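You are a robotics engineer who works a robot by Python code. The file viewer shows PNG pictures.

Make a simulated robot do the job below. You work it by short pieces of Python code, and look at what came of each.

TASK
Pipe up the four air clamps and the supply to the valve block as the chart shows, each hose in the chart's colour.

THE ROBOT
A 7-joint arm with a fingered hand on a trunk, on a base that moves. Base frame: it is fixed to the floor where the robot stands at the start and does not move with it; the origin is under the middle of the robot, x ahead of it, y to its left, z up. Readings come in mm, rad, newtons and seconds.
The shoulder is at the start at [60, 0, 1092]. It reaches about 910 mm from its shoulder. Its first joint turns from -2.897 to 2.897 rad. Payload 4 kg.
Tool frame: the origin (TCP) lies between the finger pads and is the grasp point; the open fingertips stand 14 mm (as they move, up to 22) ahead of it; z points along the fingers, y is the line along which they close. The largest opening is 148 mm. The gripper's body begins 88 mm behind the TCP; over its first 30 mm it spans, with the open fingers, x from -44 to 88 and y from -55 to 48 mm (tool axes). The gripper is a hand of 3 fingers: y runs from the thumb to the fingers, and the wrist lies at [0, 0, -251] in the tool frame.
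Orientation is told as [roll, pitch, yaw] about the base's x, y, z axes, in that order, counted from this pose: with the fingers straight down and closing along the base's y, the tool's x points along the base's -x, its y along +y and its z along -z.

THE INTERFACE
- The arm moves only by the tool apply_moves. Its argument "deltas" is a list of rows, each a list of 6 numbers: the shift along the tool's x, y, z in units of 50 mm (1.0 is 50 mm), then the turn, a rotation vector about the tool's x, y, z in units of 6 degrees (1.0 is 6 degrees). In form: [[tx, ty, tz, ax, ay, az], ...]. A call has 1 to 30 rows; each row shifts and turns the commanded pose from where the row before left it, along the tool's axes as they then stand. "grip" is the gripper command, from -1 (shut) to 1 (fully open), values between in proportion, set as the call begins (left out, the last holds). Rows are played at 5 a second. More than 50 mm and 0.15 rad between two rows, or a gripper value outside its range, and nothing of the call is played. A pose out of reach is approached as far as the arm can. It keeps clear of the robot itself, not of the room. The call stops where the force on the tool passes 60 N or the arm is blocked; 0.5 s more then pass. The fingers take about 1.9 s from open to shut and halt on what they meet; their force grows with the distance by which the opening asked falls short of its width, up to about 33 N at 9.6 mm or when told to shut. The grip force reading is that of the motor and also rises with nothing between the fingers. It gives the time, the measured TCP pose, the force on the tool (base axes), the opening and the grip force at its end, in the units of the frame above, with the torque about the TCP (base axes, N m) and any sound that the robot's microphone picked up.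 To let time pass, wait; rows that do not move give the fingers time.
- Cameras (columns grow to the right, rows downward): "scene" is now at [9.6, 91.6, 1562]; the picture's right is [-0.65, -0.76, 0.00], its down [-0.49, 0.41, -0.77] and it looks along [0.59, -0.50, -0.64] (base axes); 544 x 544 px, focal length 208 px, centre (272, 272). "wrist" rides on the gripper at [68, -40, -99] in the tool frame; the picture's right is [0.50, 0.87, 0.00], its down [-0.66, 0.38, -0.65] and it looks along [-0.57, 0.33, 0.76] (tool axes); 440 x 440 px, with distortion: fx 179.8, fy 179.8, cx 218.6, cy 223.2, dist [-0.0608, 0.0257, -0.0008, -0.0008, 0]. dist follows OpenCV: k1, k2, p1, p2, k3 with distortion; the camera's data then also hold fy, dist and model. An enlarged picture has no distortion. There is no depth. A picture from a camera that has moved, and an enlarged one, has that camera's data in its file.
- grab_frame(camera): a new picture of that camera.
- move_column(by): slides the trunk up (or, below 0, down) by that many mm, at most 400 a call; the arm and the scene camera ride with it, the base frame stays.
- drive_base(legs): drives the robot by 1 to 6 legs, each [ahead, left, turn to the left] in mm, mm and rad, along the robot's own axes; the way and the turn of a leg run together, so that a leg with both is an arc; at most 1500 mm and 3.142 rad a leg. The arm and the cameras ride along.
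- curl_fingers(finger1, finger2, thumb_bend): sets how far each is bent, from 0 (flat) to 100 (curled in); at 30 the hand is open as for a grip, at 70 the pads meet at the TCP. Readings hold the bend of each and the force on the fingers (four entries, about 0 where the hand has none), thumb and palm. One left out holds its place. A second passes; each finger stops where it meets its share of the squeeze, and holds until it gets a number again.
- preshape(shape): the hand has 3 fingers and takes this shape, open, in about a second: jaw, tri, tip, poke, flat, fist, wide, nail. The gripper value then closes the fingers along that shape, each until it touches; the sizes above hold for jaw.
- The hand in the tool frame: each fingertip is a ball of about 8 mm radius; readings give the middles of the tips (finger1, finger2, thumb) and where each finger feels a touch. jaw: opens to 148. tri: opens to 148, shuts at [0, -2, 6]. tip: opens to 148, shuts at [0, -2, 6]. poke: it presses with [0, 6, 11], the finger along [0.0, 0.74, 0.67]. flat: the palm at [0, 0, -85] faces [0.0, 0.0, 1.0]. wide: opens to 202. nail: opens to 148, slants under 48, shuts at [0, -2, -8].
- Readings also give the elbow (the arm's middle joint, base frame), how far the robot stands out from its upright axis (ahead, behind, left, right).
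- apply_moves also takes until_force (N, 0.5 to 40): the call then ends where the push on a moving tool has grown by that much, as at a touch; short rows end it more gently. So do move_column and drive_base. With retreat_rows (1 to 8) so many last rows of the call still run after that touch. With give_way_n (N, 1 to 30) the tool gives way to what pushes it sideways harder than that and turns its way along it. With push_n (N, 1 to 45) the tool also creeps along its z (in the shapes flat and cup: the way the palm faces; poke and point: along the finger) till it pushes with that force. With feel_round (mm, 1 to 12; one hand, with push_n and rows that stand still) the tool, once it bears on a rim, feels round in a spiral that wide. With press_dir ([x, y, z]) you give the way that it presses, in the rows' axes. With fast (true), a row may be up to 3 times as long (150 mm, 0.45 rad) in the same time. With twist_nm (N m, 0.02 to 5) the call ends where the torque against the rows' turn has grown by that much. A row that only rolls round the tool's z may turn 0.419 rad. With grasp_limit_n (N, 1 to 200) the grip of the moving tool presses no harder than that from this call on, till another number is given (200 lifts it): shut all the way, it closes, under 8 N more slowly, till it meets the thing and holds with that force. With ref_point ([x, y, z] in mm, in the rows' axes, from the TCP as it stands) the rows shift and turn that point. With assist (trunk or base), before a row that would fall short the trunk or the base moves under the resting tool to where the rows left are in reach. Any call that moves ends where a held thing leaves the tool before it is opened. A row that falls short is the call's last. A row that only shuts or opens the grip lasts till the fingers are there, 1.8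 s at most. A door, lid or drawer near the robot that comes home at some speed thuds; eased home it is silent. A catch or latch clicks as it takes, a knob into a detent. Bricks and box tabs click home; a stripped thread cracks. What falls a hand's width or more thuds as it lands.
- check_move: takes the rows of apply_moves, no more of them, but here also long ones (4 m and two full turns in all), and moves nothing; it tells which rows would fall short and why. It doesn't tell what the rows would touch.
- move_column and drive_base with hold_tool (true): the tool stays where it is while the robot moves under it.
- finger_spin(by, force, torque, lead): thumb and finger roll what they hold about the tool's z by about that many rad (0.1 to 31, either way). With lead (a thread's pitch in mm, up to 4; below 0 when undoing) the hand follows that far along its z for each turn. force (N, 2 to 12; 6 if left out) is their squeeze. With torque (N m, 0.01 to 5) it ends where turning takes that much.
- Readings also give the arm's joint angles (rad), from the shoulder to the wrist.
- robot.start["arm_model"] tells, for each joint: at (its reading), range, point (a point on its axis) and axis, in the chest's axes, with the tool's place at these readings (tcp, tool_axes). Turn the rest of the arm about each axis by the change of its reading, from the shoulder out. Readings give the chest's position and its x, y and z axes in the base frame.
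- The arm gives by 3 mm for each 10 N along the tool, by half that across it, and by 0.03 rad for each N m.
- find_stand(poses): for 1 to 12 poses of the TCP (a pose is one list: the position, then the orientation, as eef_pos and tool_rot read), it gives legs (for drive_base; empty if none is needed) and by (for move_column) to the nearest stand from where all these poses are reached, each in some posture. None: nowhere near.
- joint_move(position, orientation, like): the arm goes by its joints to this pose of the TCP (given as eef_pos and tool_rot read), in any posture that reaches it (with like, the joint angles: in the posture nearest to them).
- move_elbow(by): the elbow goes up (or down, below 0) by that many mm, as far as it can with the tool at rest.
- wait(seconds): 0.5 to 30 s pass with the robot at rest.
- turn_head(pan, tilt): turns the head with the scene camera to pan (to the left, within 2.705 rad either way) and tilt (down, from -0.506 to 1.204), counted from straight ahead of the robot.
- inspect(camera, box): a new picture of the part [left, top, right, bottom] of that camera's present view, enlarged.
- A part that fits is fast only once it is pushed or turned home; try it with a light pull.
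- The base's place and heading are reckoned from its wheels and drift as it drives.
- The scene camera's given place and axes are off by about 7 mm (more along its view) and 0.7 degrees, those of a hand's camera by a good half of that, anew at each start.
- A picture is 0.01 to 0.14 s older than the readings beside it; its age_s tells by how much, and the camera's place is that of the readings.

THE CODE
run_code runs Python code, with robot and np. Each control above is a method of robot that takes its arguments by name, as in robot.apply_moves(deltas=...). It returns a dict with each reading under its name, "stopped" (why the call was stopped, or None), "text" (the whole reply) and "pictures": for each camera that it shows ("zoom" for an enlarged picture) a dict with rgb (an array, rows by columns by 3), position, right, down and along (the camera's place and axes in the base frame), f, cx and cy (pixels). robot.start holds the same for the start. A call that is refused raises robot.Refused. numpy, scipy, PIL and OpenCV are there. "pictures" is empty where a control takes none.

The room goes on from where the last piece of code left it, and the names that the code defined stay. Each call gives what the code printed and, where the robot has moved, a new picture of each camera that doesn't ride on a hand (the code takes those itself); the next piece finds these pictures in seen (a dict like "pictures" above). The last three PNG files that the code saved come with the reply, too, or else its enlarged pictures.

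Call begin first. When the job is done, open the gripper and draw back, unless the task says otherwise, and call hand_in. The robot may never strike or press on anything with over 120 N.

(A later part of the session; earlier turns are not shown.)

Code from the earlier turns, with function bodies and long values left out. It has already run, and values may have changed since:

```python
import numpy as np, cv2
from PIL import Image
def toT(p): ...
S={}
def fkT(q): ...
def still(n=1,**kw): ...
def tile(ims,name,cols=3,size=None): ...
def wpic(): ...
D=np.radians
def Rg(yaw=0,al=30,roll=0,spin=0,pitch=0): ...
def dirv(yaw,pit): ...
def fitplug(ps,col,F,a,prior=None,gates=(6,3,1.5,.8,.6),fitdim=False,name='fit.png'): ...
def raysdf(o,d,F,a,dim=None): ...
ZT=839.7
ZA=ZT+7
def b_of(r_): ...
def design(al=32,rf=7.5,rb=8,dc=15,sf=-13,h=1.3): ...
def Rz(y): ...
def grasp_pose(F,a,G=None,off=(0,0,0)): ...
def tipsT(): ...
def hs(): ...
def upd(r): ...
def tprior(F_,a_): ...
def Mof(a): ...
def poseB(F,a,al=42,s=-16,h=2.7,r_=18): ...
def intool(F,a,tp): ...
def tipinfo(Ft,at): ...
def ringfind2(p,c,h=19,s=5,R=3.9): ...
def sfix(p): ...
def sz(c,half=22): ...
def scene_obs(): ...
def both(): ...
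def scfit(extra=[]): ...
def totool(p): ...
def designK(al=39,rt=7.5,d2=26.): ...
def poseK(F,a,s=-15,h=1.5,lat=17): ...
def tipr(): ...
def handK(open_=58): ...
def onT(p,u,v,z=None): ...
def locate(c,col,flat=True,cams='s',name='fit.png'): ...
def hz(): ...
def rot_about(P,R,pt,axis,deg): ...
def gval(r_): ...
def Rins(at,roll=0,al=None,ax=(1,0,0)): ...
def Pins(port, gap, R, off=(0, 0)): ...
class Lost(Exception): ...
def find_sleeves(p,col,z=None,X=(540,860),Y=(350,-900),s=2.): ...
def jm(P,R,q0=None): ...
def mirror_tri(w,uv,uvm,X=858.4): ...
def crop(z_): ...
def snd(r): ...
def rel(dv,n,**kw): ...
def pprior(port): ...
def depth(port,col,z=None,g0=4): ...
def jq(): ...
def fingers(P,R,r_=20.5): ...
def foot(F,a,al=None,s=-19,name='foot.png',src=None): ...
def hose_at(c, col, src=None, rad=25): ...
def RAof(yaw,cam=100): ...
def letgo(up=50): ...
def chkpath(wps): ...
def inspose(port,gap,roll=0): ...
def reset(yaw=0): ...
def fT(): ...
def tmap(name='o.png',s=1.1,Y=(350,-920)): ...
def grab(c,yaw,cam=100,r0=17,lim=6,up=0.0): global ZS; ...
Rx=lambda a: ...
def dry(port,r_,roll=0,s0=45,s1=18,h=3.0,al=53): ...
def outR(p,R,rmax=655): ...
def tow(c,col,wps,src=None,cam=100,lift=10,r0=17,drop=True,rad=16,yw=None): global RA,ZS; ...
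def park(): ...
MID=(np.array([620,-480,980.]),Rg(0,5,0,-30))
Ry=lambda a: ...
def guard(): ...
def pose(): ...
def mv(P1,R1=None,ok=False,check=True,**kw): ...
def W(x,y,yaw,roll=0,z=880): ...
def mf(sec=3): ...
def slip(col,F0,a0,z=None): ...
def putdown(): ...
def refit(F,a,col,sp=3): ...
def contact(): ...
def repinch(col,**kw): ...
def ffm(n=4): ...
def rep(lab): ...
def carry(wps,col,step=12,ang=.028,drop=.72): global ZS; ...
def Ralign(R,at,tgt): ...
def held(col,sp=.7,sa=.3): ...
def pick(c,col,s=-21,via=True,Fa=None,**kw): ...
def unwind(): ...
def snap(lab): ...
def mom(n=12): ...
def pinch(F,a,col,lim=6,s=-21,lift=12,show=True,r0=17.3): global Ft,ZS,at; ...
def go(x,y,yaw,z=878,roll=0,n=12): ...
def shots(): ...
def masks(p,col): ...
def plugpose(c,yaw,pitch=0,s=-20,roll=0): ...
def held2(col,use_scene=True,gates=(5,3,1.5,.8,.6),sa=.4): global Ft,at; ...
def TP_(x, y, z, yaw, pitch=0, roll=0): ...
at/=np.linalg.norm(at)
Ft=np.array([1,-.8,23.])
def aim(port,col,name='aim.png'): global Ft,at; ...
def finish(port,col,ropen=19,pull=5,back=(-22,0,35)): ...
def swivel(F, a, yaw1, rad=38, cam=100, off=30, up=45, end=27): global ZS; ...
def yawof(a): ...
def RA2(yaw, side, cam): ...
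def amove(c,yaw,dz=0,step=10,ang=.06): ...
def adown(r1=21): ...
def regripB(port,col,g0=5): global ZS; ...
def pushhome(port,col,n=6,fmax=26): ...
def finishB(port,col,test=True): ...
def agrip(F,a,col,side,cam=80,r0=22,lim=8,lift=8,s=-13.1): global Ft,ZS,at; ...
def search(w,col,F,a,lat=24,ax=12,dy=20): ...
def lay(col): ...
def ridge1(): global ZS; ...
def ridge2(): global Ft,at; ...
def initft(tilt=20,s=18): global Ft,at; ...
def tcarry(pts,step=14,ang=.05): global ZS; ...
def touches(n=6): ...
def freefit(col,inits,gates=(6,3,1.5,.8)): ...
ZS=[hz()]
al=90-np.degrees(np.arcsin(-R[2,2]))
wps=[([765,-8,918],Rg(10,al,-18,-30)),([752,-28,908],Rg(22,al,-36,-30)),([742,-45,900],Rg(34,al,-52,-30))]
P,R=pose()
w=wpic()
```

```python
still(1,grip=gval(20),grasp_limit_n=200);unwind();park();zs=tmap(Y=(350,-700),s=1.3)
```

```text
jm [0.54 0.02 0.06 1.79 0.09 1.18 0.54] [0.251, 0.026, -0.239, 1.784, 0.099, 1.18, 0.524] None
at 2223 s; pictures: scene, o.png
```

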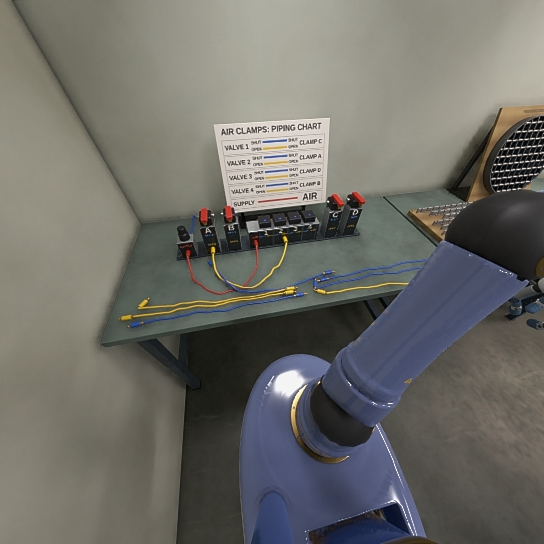

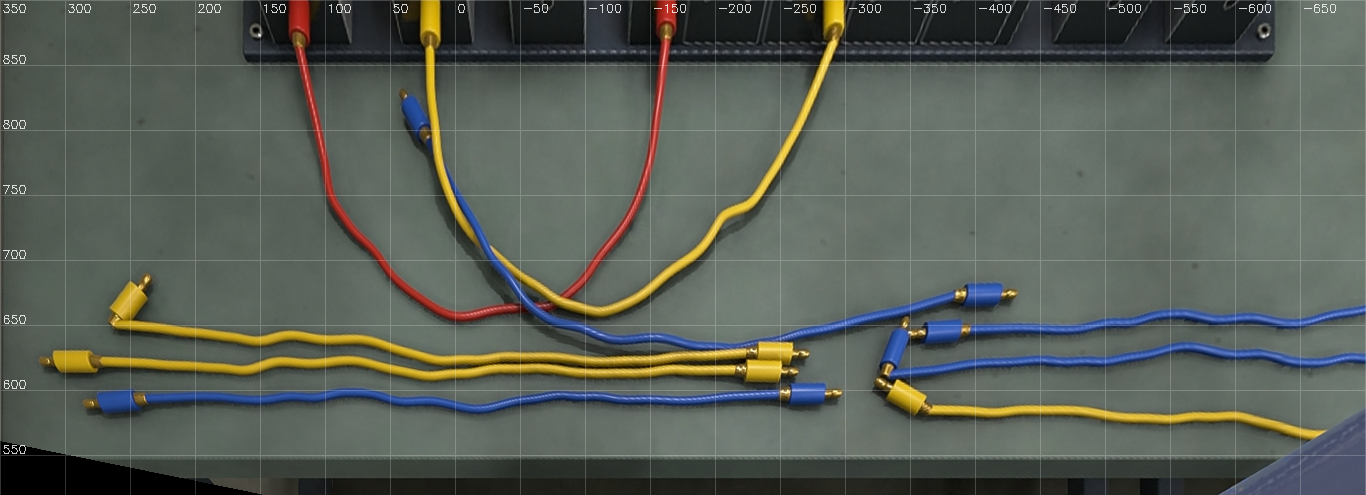

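```python
def acage(F,a,col,side,cam=80,r0=21.5,rc=17.2):
    global ZS,Ft,at
    yw=yawof(a);RA=RA2(yw,side,cam);n_=np.array([-a[1],a[0],0]);PA=F-13.1*a-side*n_*5.0;PA[2]=ZT+15.3
    still(1,grip=gval(r0),grasp_limit_n=200);P=pose()[0]
    if P[2]<880: mv([P[0],P[1],890])
    if np.linalg.norm((P-PA)[:2])>110: mv([min(PA[0],790),PA[1],925],RA)
    mv(PA+[0,0,22],RA)
    F,a,z=refit(F,a,col);ZS=[z];yw=yawof(a);RA=RA2(yw,side,cam);n_=np.array([-a[1],a[0],0]);PA=F-13.1*a-side*n_*4.5;PA[2]=ZT+15.3
    mv(PA+[0,0,15],RA,step=3,until_force=4);e=PA-pose()[0];e[2]=0
    if np.linalg.norm(e)>1: rel(e*.6,1)
    r=rel([0,0,-20],8,until_force=2);dz=(pose()[0]-PA).round(1);print('down',dz,S.get('touch'),fT())
    if not r['stopped'] or dz[2]>3.2: raise Lost('no table touch %s'%dz)
    rel([0,0,1.2],1);still(1,grip=gval(rc));still(1);hs();ZS.append(hz());Ft,at=intool(F,a,pose())
def cmove(c,yaw,step=6,ang=.06):
    P,R=pose();R1=Rz(D((yaw-yawof(R@at)+180)%360-180))@R;P1=np.r_[c[:2],0]-R1@(Ft-13.1*at);P1[2]=ZT+17
    mv(P1,R1,step=step,ang=ang);ZS.append(hz());print(c,yaw,S['finger forces'],fT())
F,a=locate((673,-420),'b',name=None);F=F+[1.2,0,0]
mv(*MID);acage(F,a,'b',+1,cam=60)
c0=F-13.1*a;y0=yawof(a)
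cmove(c0[:2]+[16,2],y0+20);cmove(c0[:2]+[35,6],y0+38);cmove(c0[:2]+[55,14],y0+50)
tile([z_['rgb'] for z_ in ZS],'t.png',5,280)
```

```text
plug [ 670.9 -415.7  846.7] yaw -87.8 pitch 0.0 [170] 0.202
refit [-1.2 -0.5 -0.1] [ 0.026 -1.     0.   ] [189] 0.232
down [-0.8  0.2  0. ] [[18.5, 7.5, 14.1], None, None] [-0.7 -0.5  0.1]
bend [66.0, 69.0, 65.0] ff [2.0, 1.7, 0.0, 0.0, 0.8, 0.0] gf 1.6 tips [[12.7, 8.9, 5.4], [-10.4, 4.1, 4.3], [0.2, -15.1, 5.6]] touch [[7.9, 7.2, 8.2], [-6.2, 6.3, 7.4], [3.7, -10.4, 8.5]]
[ 687.574 -400.617] -67.78664915816384 [1.2, 1.2, 0.0, 0.0, 0.4, 0.0] [-0.7  0.2  1.8]
[ 706.574 -396.617] -49.78664915816384 [1.4, 2.2, 0.0, 0.1, 0.6, 0.0] [-1.4 -0.6  2.5]
[ 726.574 -388.617] -37.78664915816384 [1.3, 1.9, 0.0, 0.1, 0.4, 0.1] [-1.2 -0.3  1.9]
at 2239 s; pictures: scene, t.png
```

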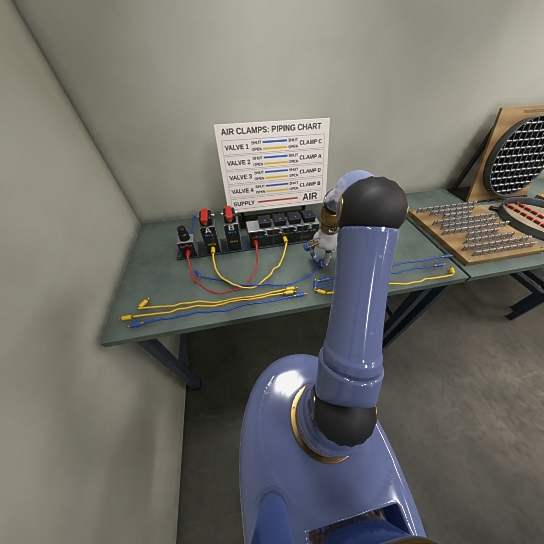

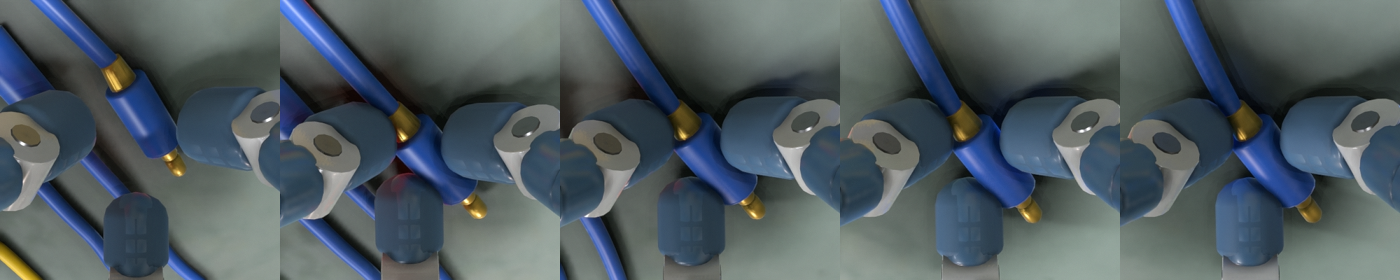

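```python
ZS=[]
cmove((722,-396),-58);cmove((718,-402),-75);cmove((716,-404),-84);print(mom(24))
still(1,grip=gval(24),grasp_limit_n=200);still(2);ZS.append(hz());rel([0,0,30],4);ZS.append(hz());tile([z_['rgb'] for z_ in ZS],'t.png',5,280)
park();zs=tmap(Y=(350,-700),s=1.3)
```

```text
(722, -396) -58 [1.1, 0.8, 0.1, 0.1, 0.2, 0.0] [0.5 0.1 0.6]
(718, -402) -75 [1.1, 0.8, 0.0, 0.1, 0.6, 0.0] [-0.2  0.5  0.5]
(716, -404) -84 [2.3, 0.5, 0.0, 0.0, 0.7, 0.0] [-0.3 -0.2  2.5]
{'Mz': 17, 'Mp': -2, 'F': [0.5, 0.5, 1.5], 'ff': 0.7}
at 2257 s; pictures: scene, t.png, o.png
```

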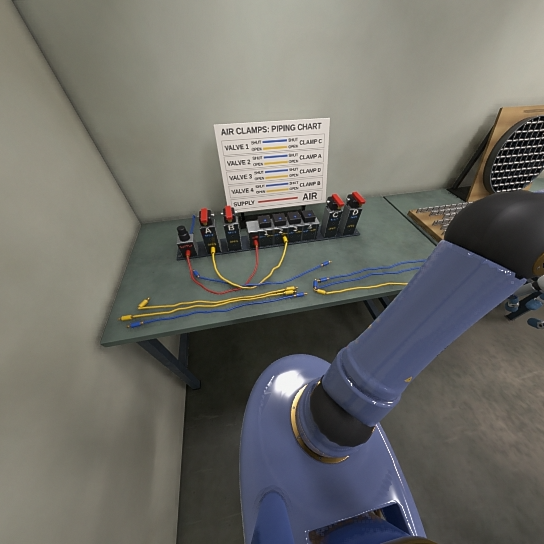

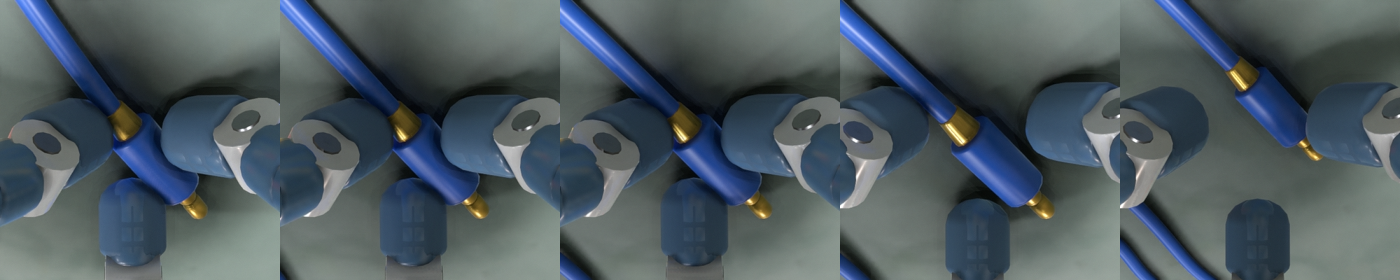

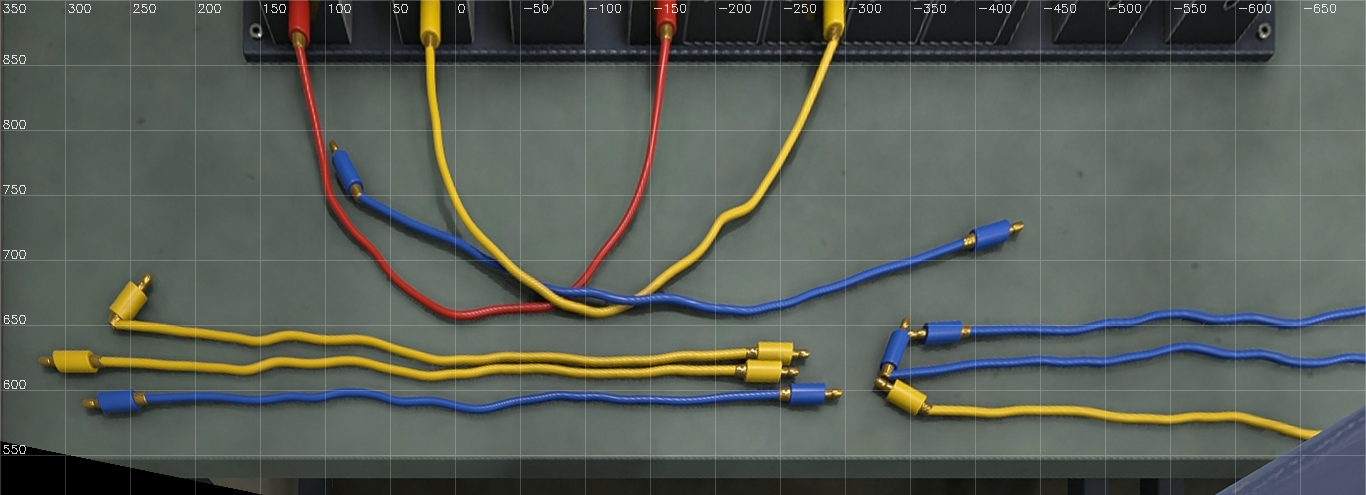

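```python
F,a=locate((725,-422),'b',name=None);F=F+[1.2,0,0]
F,a=pick(None,'b',Fa=(F,a));y0=yawof(a)
wps=[plugpose((735,-460,862),y0-2),plugpose((742,-520,862),y0-4),plugpose((748,-580,862),y0-6),plugpose((754,-640,862),y0-7),plugpose((760,-700,862),y0-8),plugpose((765,-750,862),y0-8),plugpose((768,-785,860),y0-8)]
print(chkpath(wps))
```

```text
plug [ 719.2 -421.1  846.7] yaw -72.7 pitch 0.0 [110] 0.148
refit [-1.6  1.2 -0. ] [ 0.262 -0.965  0.001] [161] 0.187
down [ 0.2 -0.  -0.3] eased 0 [ 0.2 -0.  -0.3] [0.0, 0.3, 0.0, 0.0, 1.5, 0.1] [None, [-19.2, 5.9, 10.7], [-4.5, -17.6, 14.6]]
closed [0.1, 1.8, 0.0, 0.0, 1.7, 0.0] 3.4 [[-10.5, -0.0, 18.6], [-21.3, -13.9, 3.2], [-21.5, 13.2, 2.9]]
held [0.1, 4.7, 0.1, 0.0, 4.6, 0.0] [72.0, 67.0, 66.0]
[ 1.9  1.9 24.2] [0.518 0.3   0.801] [-0.904, 0.88, -1.117, 2.032, -0.356, 0.41, 2.761]
every row is in reach
at 2274 s; pictures: scene, t.png
```

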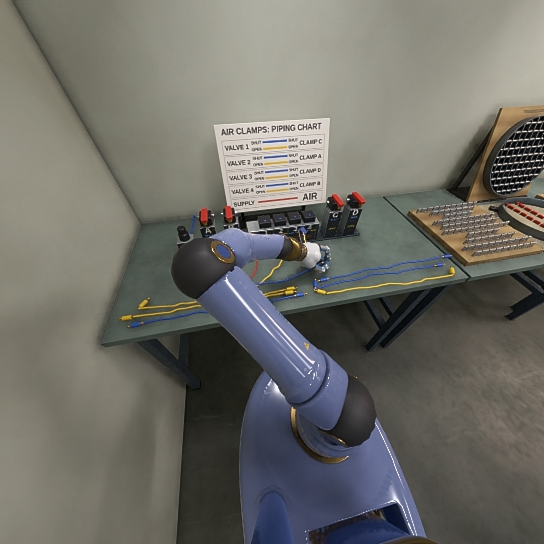

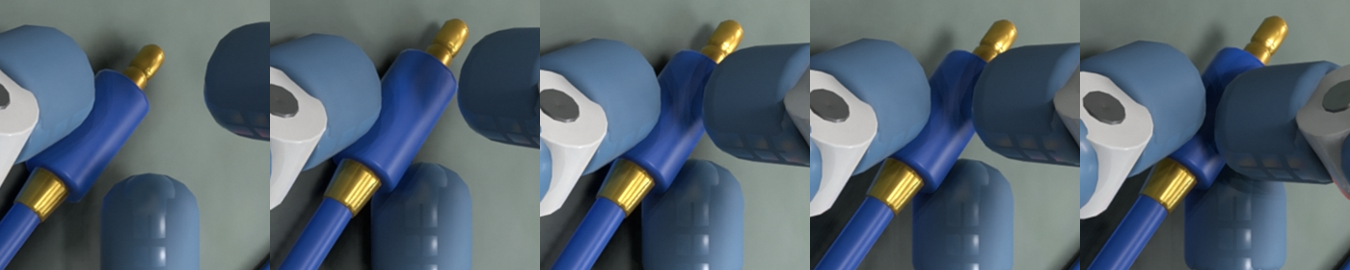

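```python
wps=[plugpose((722,-450,861),-77),plugpose((728,-500,861),-79),plugpose((732,-550,861),-81),plugpose((736,-600,861),-82),plugpose((740,-660,861),-83),plugpose((743,-720,861),-84),plugpose((746,-770,860),-84)]
ZS=[hz()]
try:
    for P1,R1 in wps:
        r=mv(P1,R1,step=8,ang=.03,until_force=3);still(2);print(pose()[0].round(0),fT(),S['finger forces'],r['stopped'] is not None);ZS.append(hz())
        if r['stopped'] or S['finger forces'][1]<3.3: break
finally: tile([z_['rgb'][90:410,40:360] for z_ in ZS],'t.png',min(5,len(ZS)),270)
zs=tmap(Y=(350,-700),s=1.3)
```

```text
[ 720. -447.  874.] [ 0.1  0.5 -1.6] [0.0, 5.2, 0.0, 0.1, 5.0, 0.0] False
[ 730. -501.  873.] [ 0.2  0.1 -0.1] [0.0, 5.1, 0.1, 0.1, 5.3, 0.0] False
[ 733. -549.  874.] [ 0.3  0.5 -0.4] [0.0, 5.1, 0.0, 0.0, 5.3, 0.0] False
[ 737. -600.  873.] [-0.5 -0.4 -1. ] [0.0, 4.9, 0.1, 0.0, 4.9, 0.0] False
[ 738. -656.  872.] [-0.4  0.1 -0.2] [0.0, 4.6, 0.1, 0.0, 4.7, 0.1] False
[ 745. -720.  874.] [-0.   0.1  0.1] [0.0, 4.6, 0.1, 0.0, 4.6, 0.0] False
[ 745. -769.  872.] [ 0.2  0.6 -0.8] [0.0, 4.6, 0.1, 0.0, 4.7, 0.1] False
at 2296 s; pictures: scene, t.png, o.png
```

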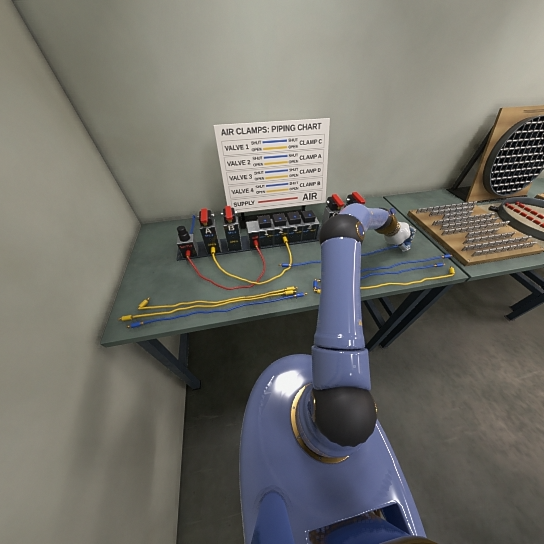

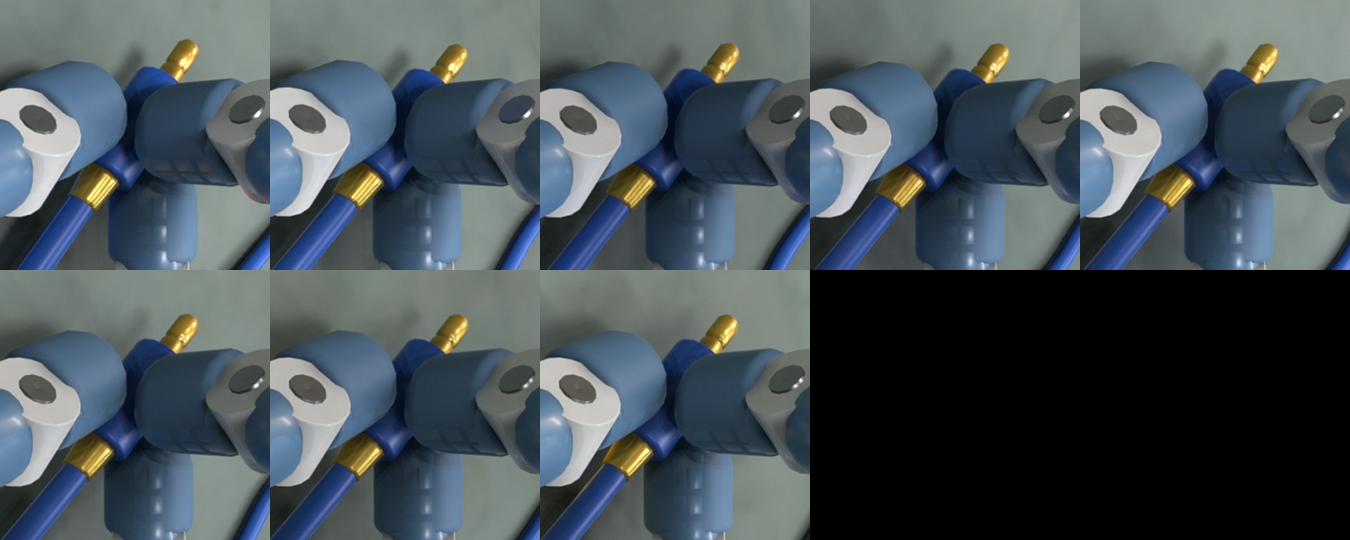

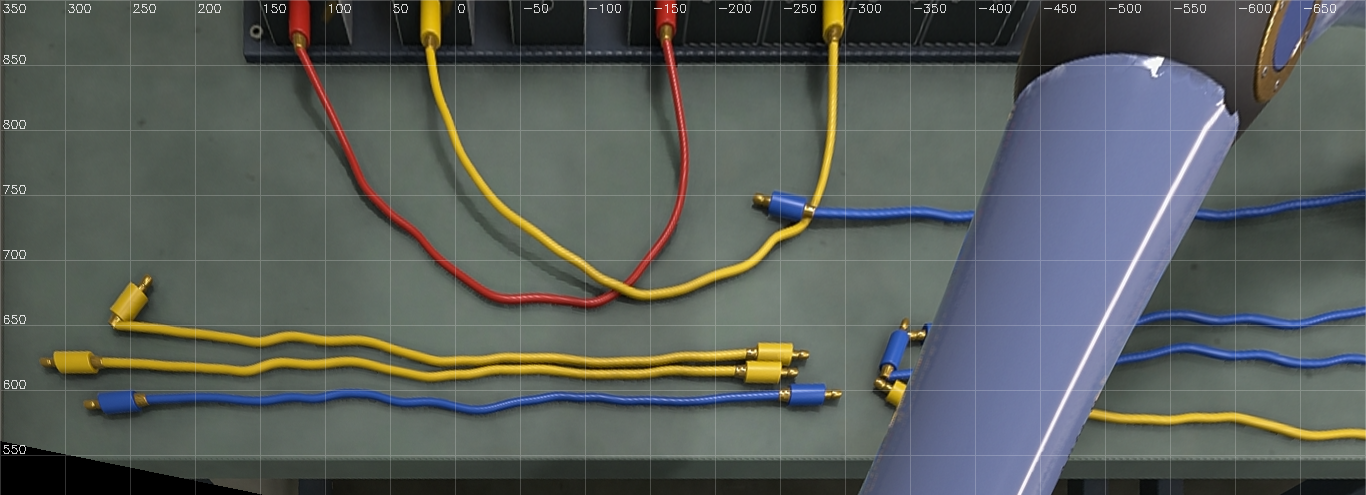

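```python
wps=[plugpose((748,-810,864),-85),plugpose((750,-850,862),-85)];print(chkpath(wps))
for P1,R1 in wps:
    r=mv(P1,R1,step=8,ang=.03,until_force=3);still(2);print(pose()[0].round(0),fT(),S['finger forces'],r['stopped'] is not None)
    if r['stopped'] or S['finger forces'][1]<3.3: break
zs=tmap(Y=(350,-700),s=1.3)
```

```text
every row is in reach
[ 750. -812.  877.] [-0.3 -0.4 -0.8] [0.1, 4.6, 0.0, 0.1, 4.7, 0.0] False
[ 750. -848.  874.] [ 0.6 -0.7 -0.7] [0.1, 4.5, 0.1, 0.0, 4.7, 0.0] False
at 2301 s; pictures: scene, o.png
```

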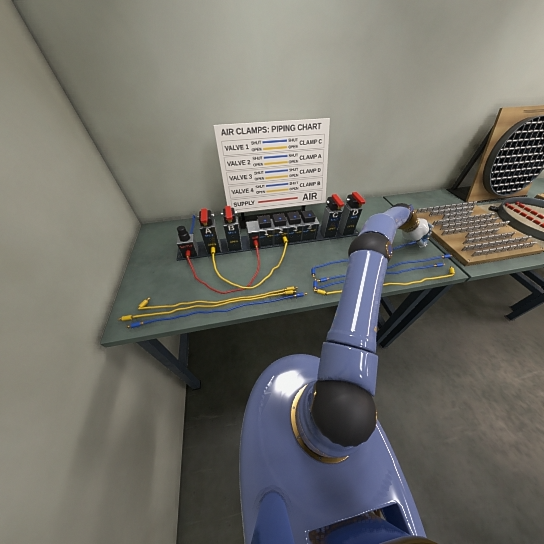

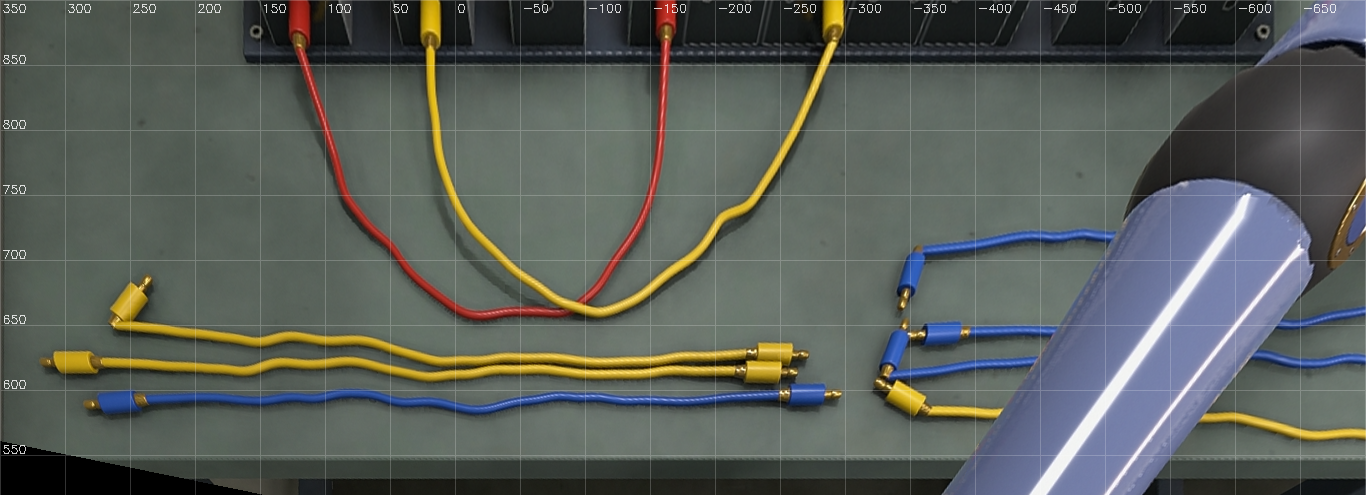

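```python
putdown();rel([0,25,50],4);mv([700,-600,980],Rg(-40,30,0,-30));unwind();park()
F,a=locate((675,-347),'b',name=None);F=F+[1.2,0,0];zs=tmap(Y=(0,-950),s=1.4)
```

```text
STOP stopped in row 6: the force on the tool changed by as much as was asked; the commanded pose now lies on the row's line, as far along as the tool got
plug [ 700.1 -352.3  846.7] yaw -17.0 pitch 0.0 [67] 0.15
at 2315 s; pictures: scene, o.png
```

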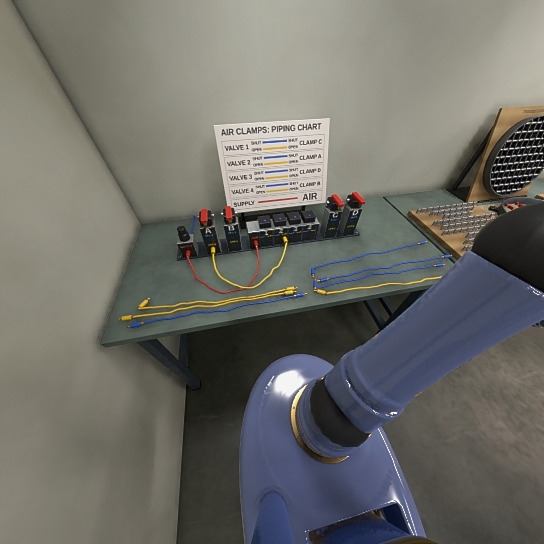

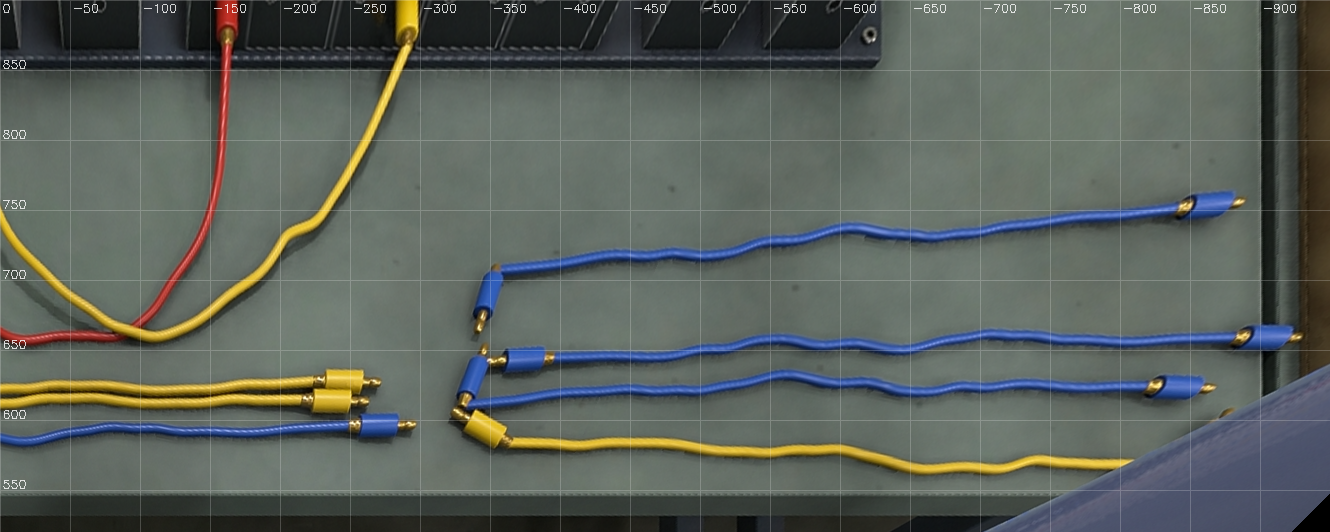

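```python
F,a,inf=fitplug([sz(np.array([688,-348,ZA]),22)],'b',np.array([674.5,-344.5,ZA]),dirv(D(163),0),prior=tprior,gates=(4,2,1,.7),name=None);print(F.round(1),yawof(a),inf['n']);F=F+[1.2,0,0]
mv(*MID);acage(F,a,'b',+1,cam=170)
for i in range(3): still(3);ZS.append(hz());print(S['finger forces'])
tile([z_['rgb'] for z_ in ZS],'t.png',5,280)
```

```text
[ 673.5 -343.7  846.7] 161.81453206715938 [102]
refit [-0.7  0.4 -0.1] [-0.949  0.314 -0.   ] [218] 0.195
down [0.1 0.9 0.4] [None, None, [0.2, -23.2, 14.7]] [0.1 0.6 1.3]
bend [69.0, 67.0, 66.0] ff [0.8, 1.7, 0.0, 0.0, 3.0, 0.0] gf 1.9 tips [[10.6, 7.4, 4.3], [-12.1, 9.9, 4.3], [-0.6, -15.2, 5.9]] touch [[8.7, 1.2, 6.4], [-7.7, 3.7, 5.8], [1.0, -9.5, 8.3]]
[0.4, 0.8, 0.1, 0.0, 1.7, 0.1]
[0.3, 1.0, 0.0, 0.0, 1.6, 0.0]
[0.3, 0.9, 0.1, 0.0, 1.6, 0.0]
at 2331 s; pictures: scene, t.png
```

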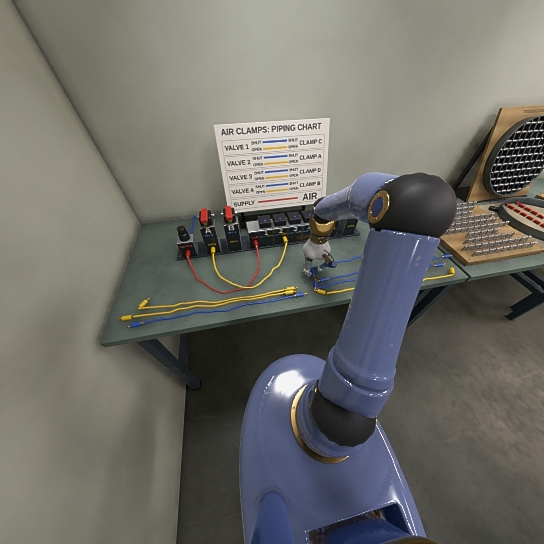

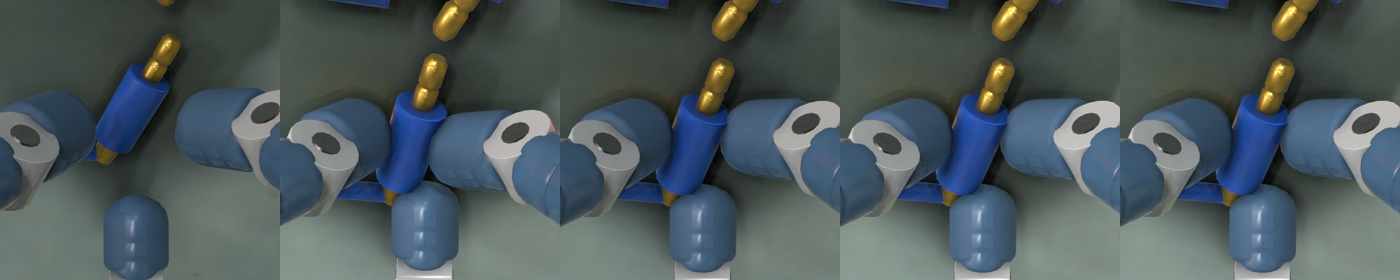

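```python
ZS=[hz()];c0=F-13.1*a;ws=[wpic()]
for d_,yw in [((4,4),147),((9,10),130),((14,16),113)]:
    cmove(c0[:2]+d_,yw);ws.append(wpic())
tile([z_['rgb'] for z_ in ZS]+[w_['rgb'][110:440,20:350] for w_ in ws],'t.png',4,340)
```

```text
[ 691.1   -343.834] 147 [0.3, 0.7, 0.0, 0.0, 1.4, 0.0] [-1.2  0.7  1.4]
[ 696.1   -337.834] 130 [0.6, 0.4, 0.1, 0.0, 1.3, 0.0] [-0.1 -0.3  0.9]
[ 701.1   -331.834] 113 [0.4, 0.7, 0.0, 0.0, 1.3, 0.0] [-0.6 -0.6  1.6]
at 2336 s; pictures: scene, t.png
```

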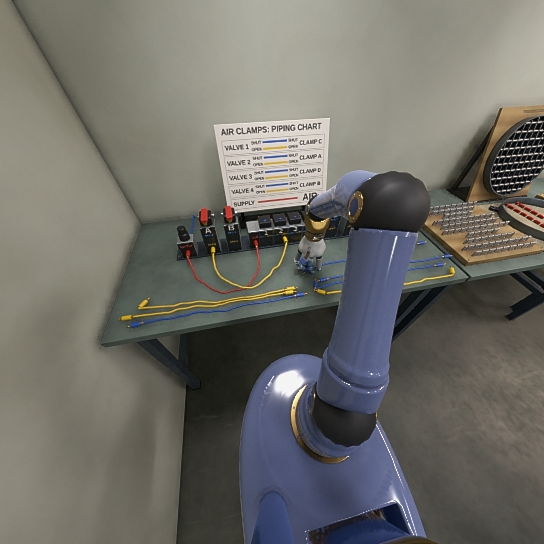

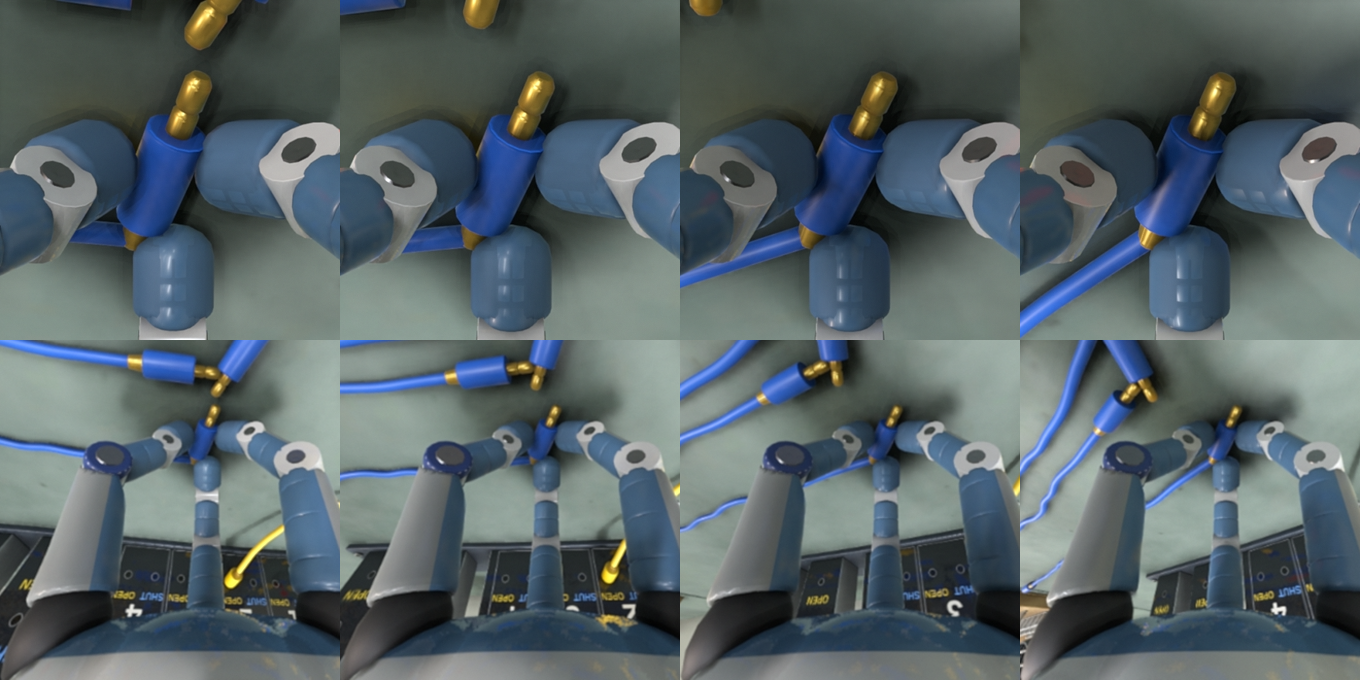

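```python
ZS=[];ws=[]
for c_,yw in [((708,-325),90),((715,-325),68),((722,-328),46),((726,-334),28)]:
    cmove(c_,yw);ws.append(wpic())
tile([z_['rgb'] for z_ in ZS]+[w_['rgb'][110:440,50:380] for w_ in ws],'t.png',4,340)
```

```text
(708, -325) 90 [0.4, 0.5, 0.1, 0.1, 1.5, 0.0] [-0.2  0.2  0.6]
(715, -325) 68 [0.5, 0.7, 0.1, 0.0, 1.2, 0.0] [-0.6 -0.1  0.7]
(722, -328) 46 [0.3, 0.9, 0.0, 0.0, 1.0, 0.0] [ 0.9 -0.1  0.4]
(726, -334) 28 [0.1, 1.6, 0.0, 0.0, 1.7, 0.0] [0.2 0.7 2.6]
at 2343 s; pictures: scene, t.png
```

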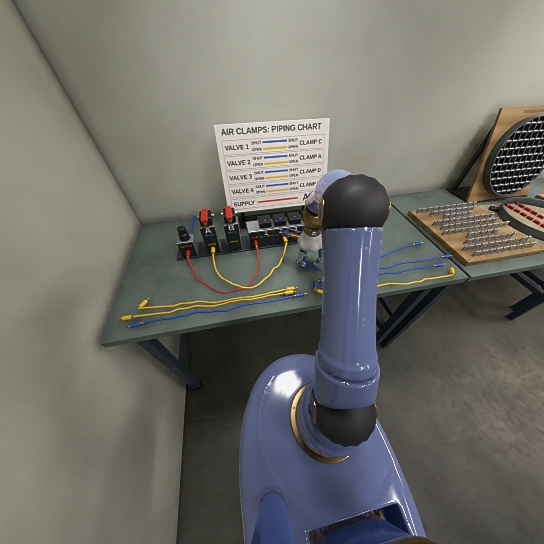

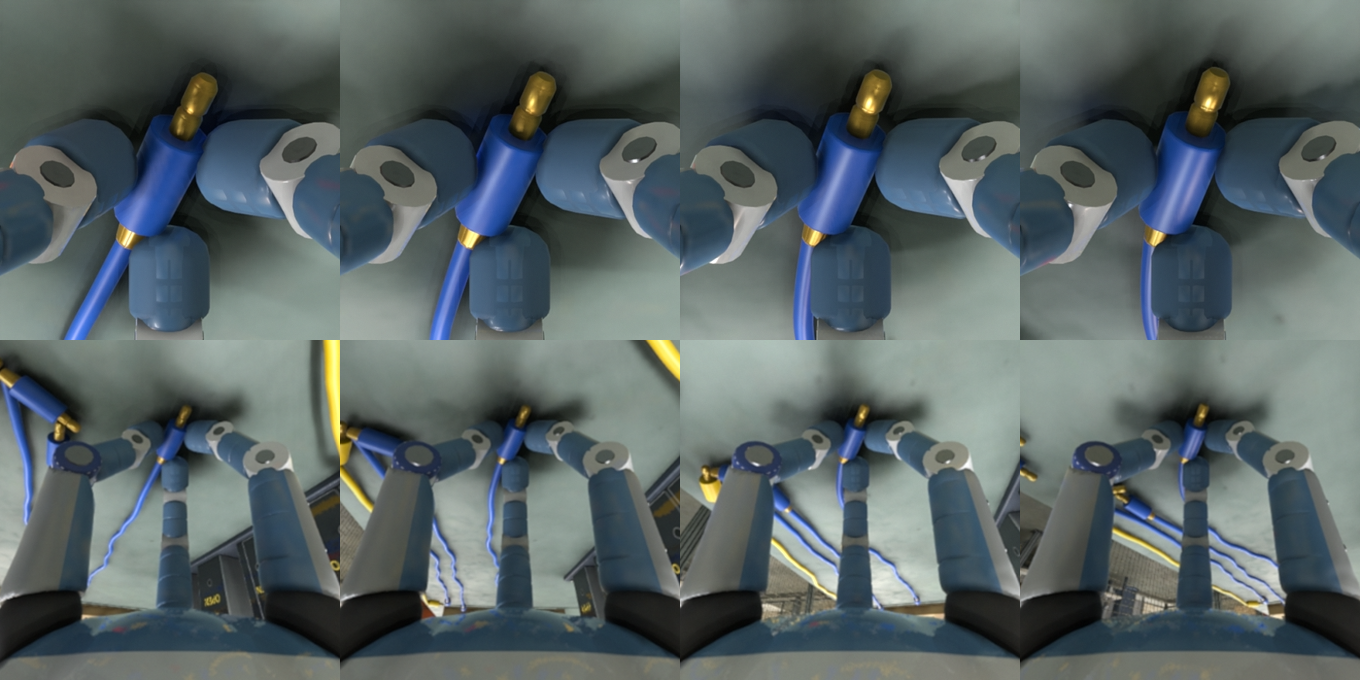

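```python
ZS=[];cmove((720,-326),55)
def uncage(col,r1=24):
    still(1,grip=gval(r1),grasp_limit_n=200);still(2);ZS.append(hz());P,R=pose();Fg=P+R@Ft;Fg[2]=ZA;ag=R@at;ag[2]=0;ag/=np.linalg.norm(ag)
    rel([0,0,30],4);still(2);w=hz();ZS.append(w);F,a,im=search(w,col,Fg,ag,lat=16,ax=6,dy=25);Image.fromarray(im).resize((440,440)).save('fit.png');return F,a
F,a=uncage('b');tile([z_['rgb'] for z_ in ZS],'t.png',4,300);Image.fromarray(wpic()['rgb']).resize((550,550)).save('w.png')
```

```text
(720, -326) 55 [0.5, 0.8, 0.1, 0.1, 0.9, 0.0] [0.9 0.1 0.4]
search [ 711.7 -306.   846.6] 79.7 [213] 0.189
at 2348 s; pictures: scene, fit.png, t.png, w.png
```

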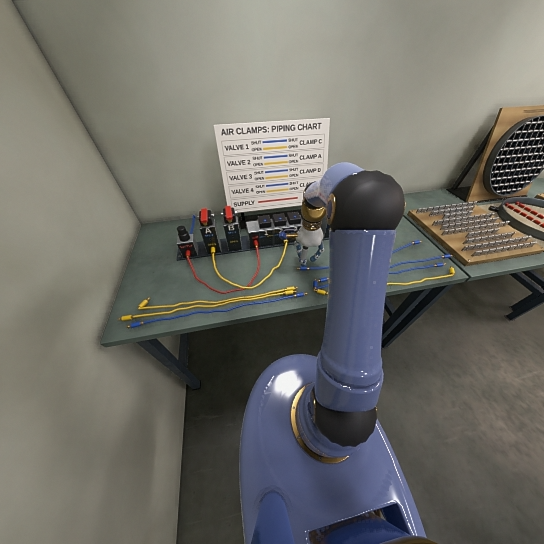

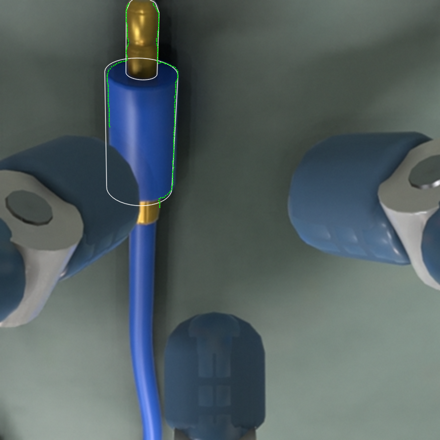

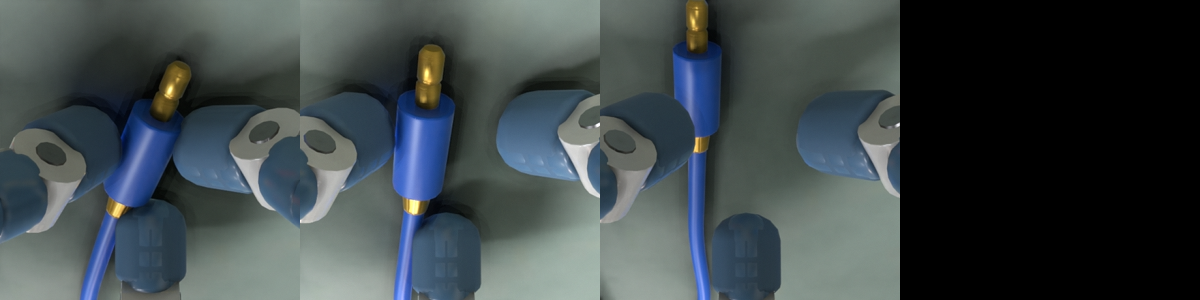

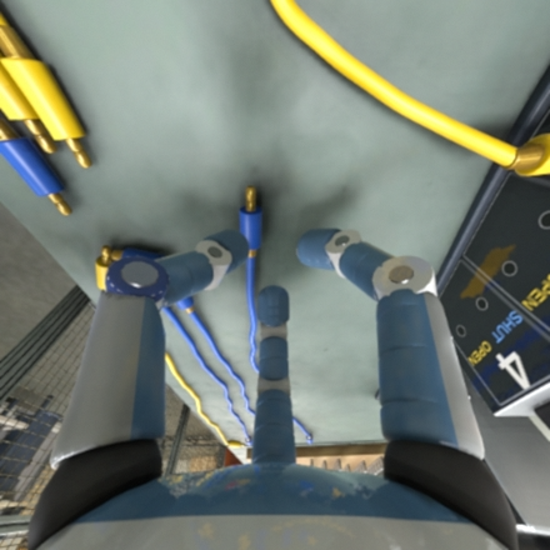

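```python
Fk,ak=F.copy(),a.copy()
mv([652,-372,ZT+52],RA2(90,1,130));still(1,grip=gval(30));still(1);w=hz()
Fr,ar,im=search(w,'b',np.array([642,-360,ZA]),np.array([0,1.,0]),lat=8,ax=9,dy=10);Image.fromarray(im).resize((440,440)).save('fit.png')
rel([20,20,30],3)
F,a=pick(None,'b',via=False,Fa=(Fk,ak));print(toT(S['elbow']).round(0));Image.open('t.png').save('t0.png')
cr=Fr-13*ar;y0=yawof(a)
wps=[plugpose((700,-335,869),y0+4),plugpose((678,-352,870),y0+10),plugpose((658,-365,870),y0+15),plugpose((cr[0],cr[1],867),y0+18)]
carry(wps,'b',step=10)
P,R=pose();print((P+R@(Ft-20*at)-cr).round(1))
```

```text
search [ 640.5 -359.4  846.6] 93.9 [236] 0.211
refit [-0.4  0.5 -0. ] [0.174 0.985 0.001] [154] 0.181
down [-1.4  0.9  0.6] eased 0 [-1.4  0.9  0.6] [0.0, 0.4, 0.0, 0.0, 0.6, 0.0] [None, [-21.8, 7.5, 11.4], [-4.5, -18.4, 14.4]]
closed [0.0, 2.4, 0.1, 0.0, 2.4, 0.0] 2.7 [[-10.0, 1.4, 19.4], [-19.0, -11.3, 4.5], [-19.4, 15.0, 4.1]]
held [0.6, 5.3, 0.0, 0.1, 5.3, 0.1] [72.0, 67.0, 66.0]
[ 0.9  2.5 23.6] [0.523 0.301 0.798] [0.846, 0.773, 0.354, 1.573, 0.618, 1.302, -1.19]
[ 430. -412. 1210.]
[ 698. -336.  881.] 5.6 0.5 [72.0, 67.0, 66.0] [0.86, 0.777, 0.354, 1.536, 0.578, 1.365, -1.227]
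[ 677. -352.  883.] 0.05 0.0 [71.0, 71.0, 68.0] [0.878, 0.796, 0.349, 1.491, 0.504, 1.463, -1.285]
Traceback (most recent call last):
  File "code236", line 8, in <module>
    carry(wps,'b',step=10)
    ~~~~~^^^^^^^^^^^^^^^^^
  File "code138", line 30, in carry
    if f1<drop*f0: raise Lost('squeeze falling')
                   ^^^^^^^^^^^^^^^^^^^^^^^^^^^^^
Lost: squeeze falling
at 2369 s; pictures: scene, fit.png, t0.png, t.png
```

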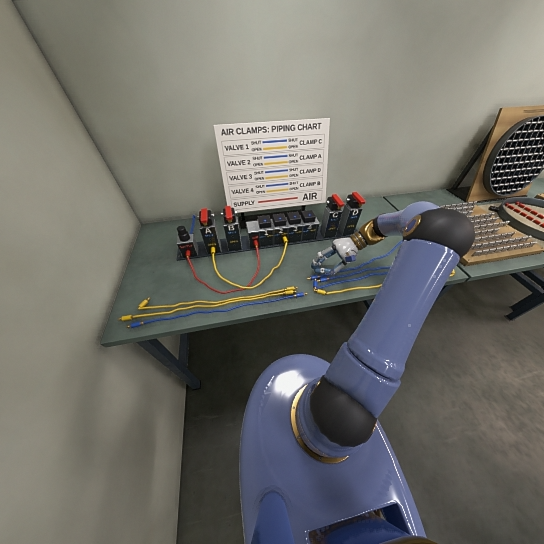

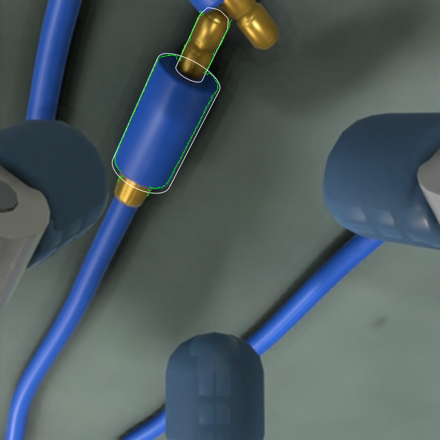

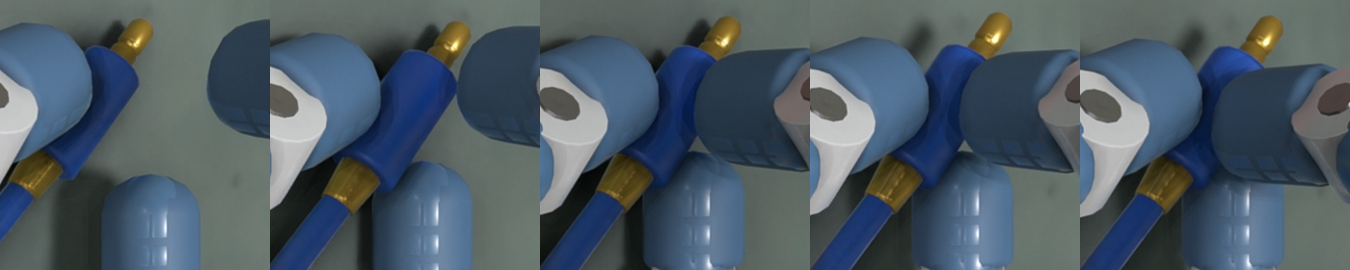

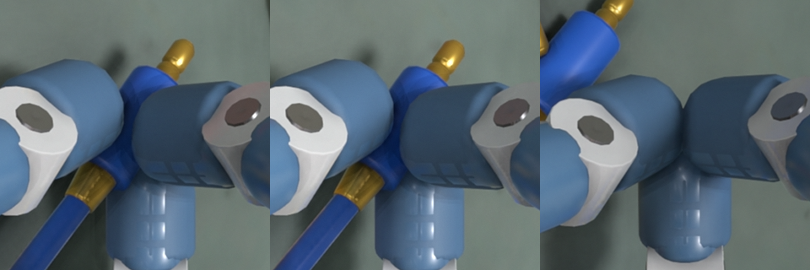

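```python
still(1,grip=gval(20),grasp_limit_n=200);rel([0,0,50],4);mv(*MID);park();zs=tmap(Y=(-150,-950),s=1.7)
```

```text
at 2377 s; pictures: scene, o.png
```

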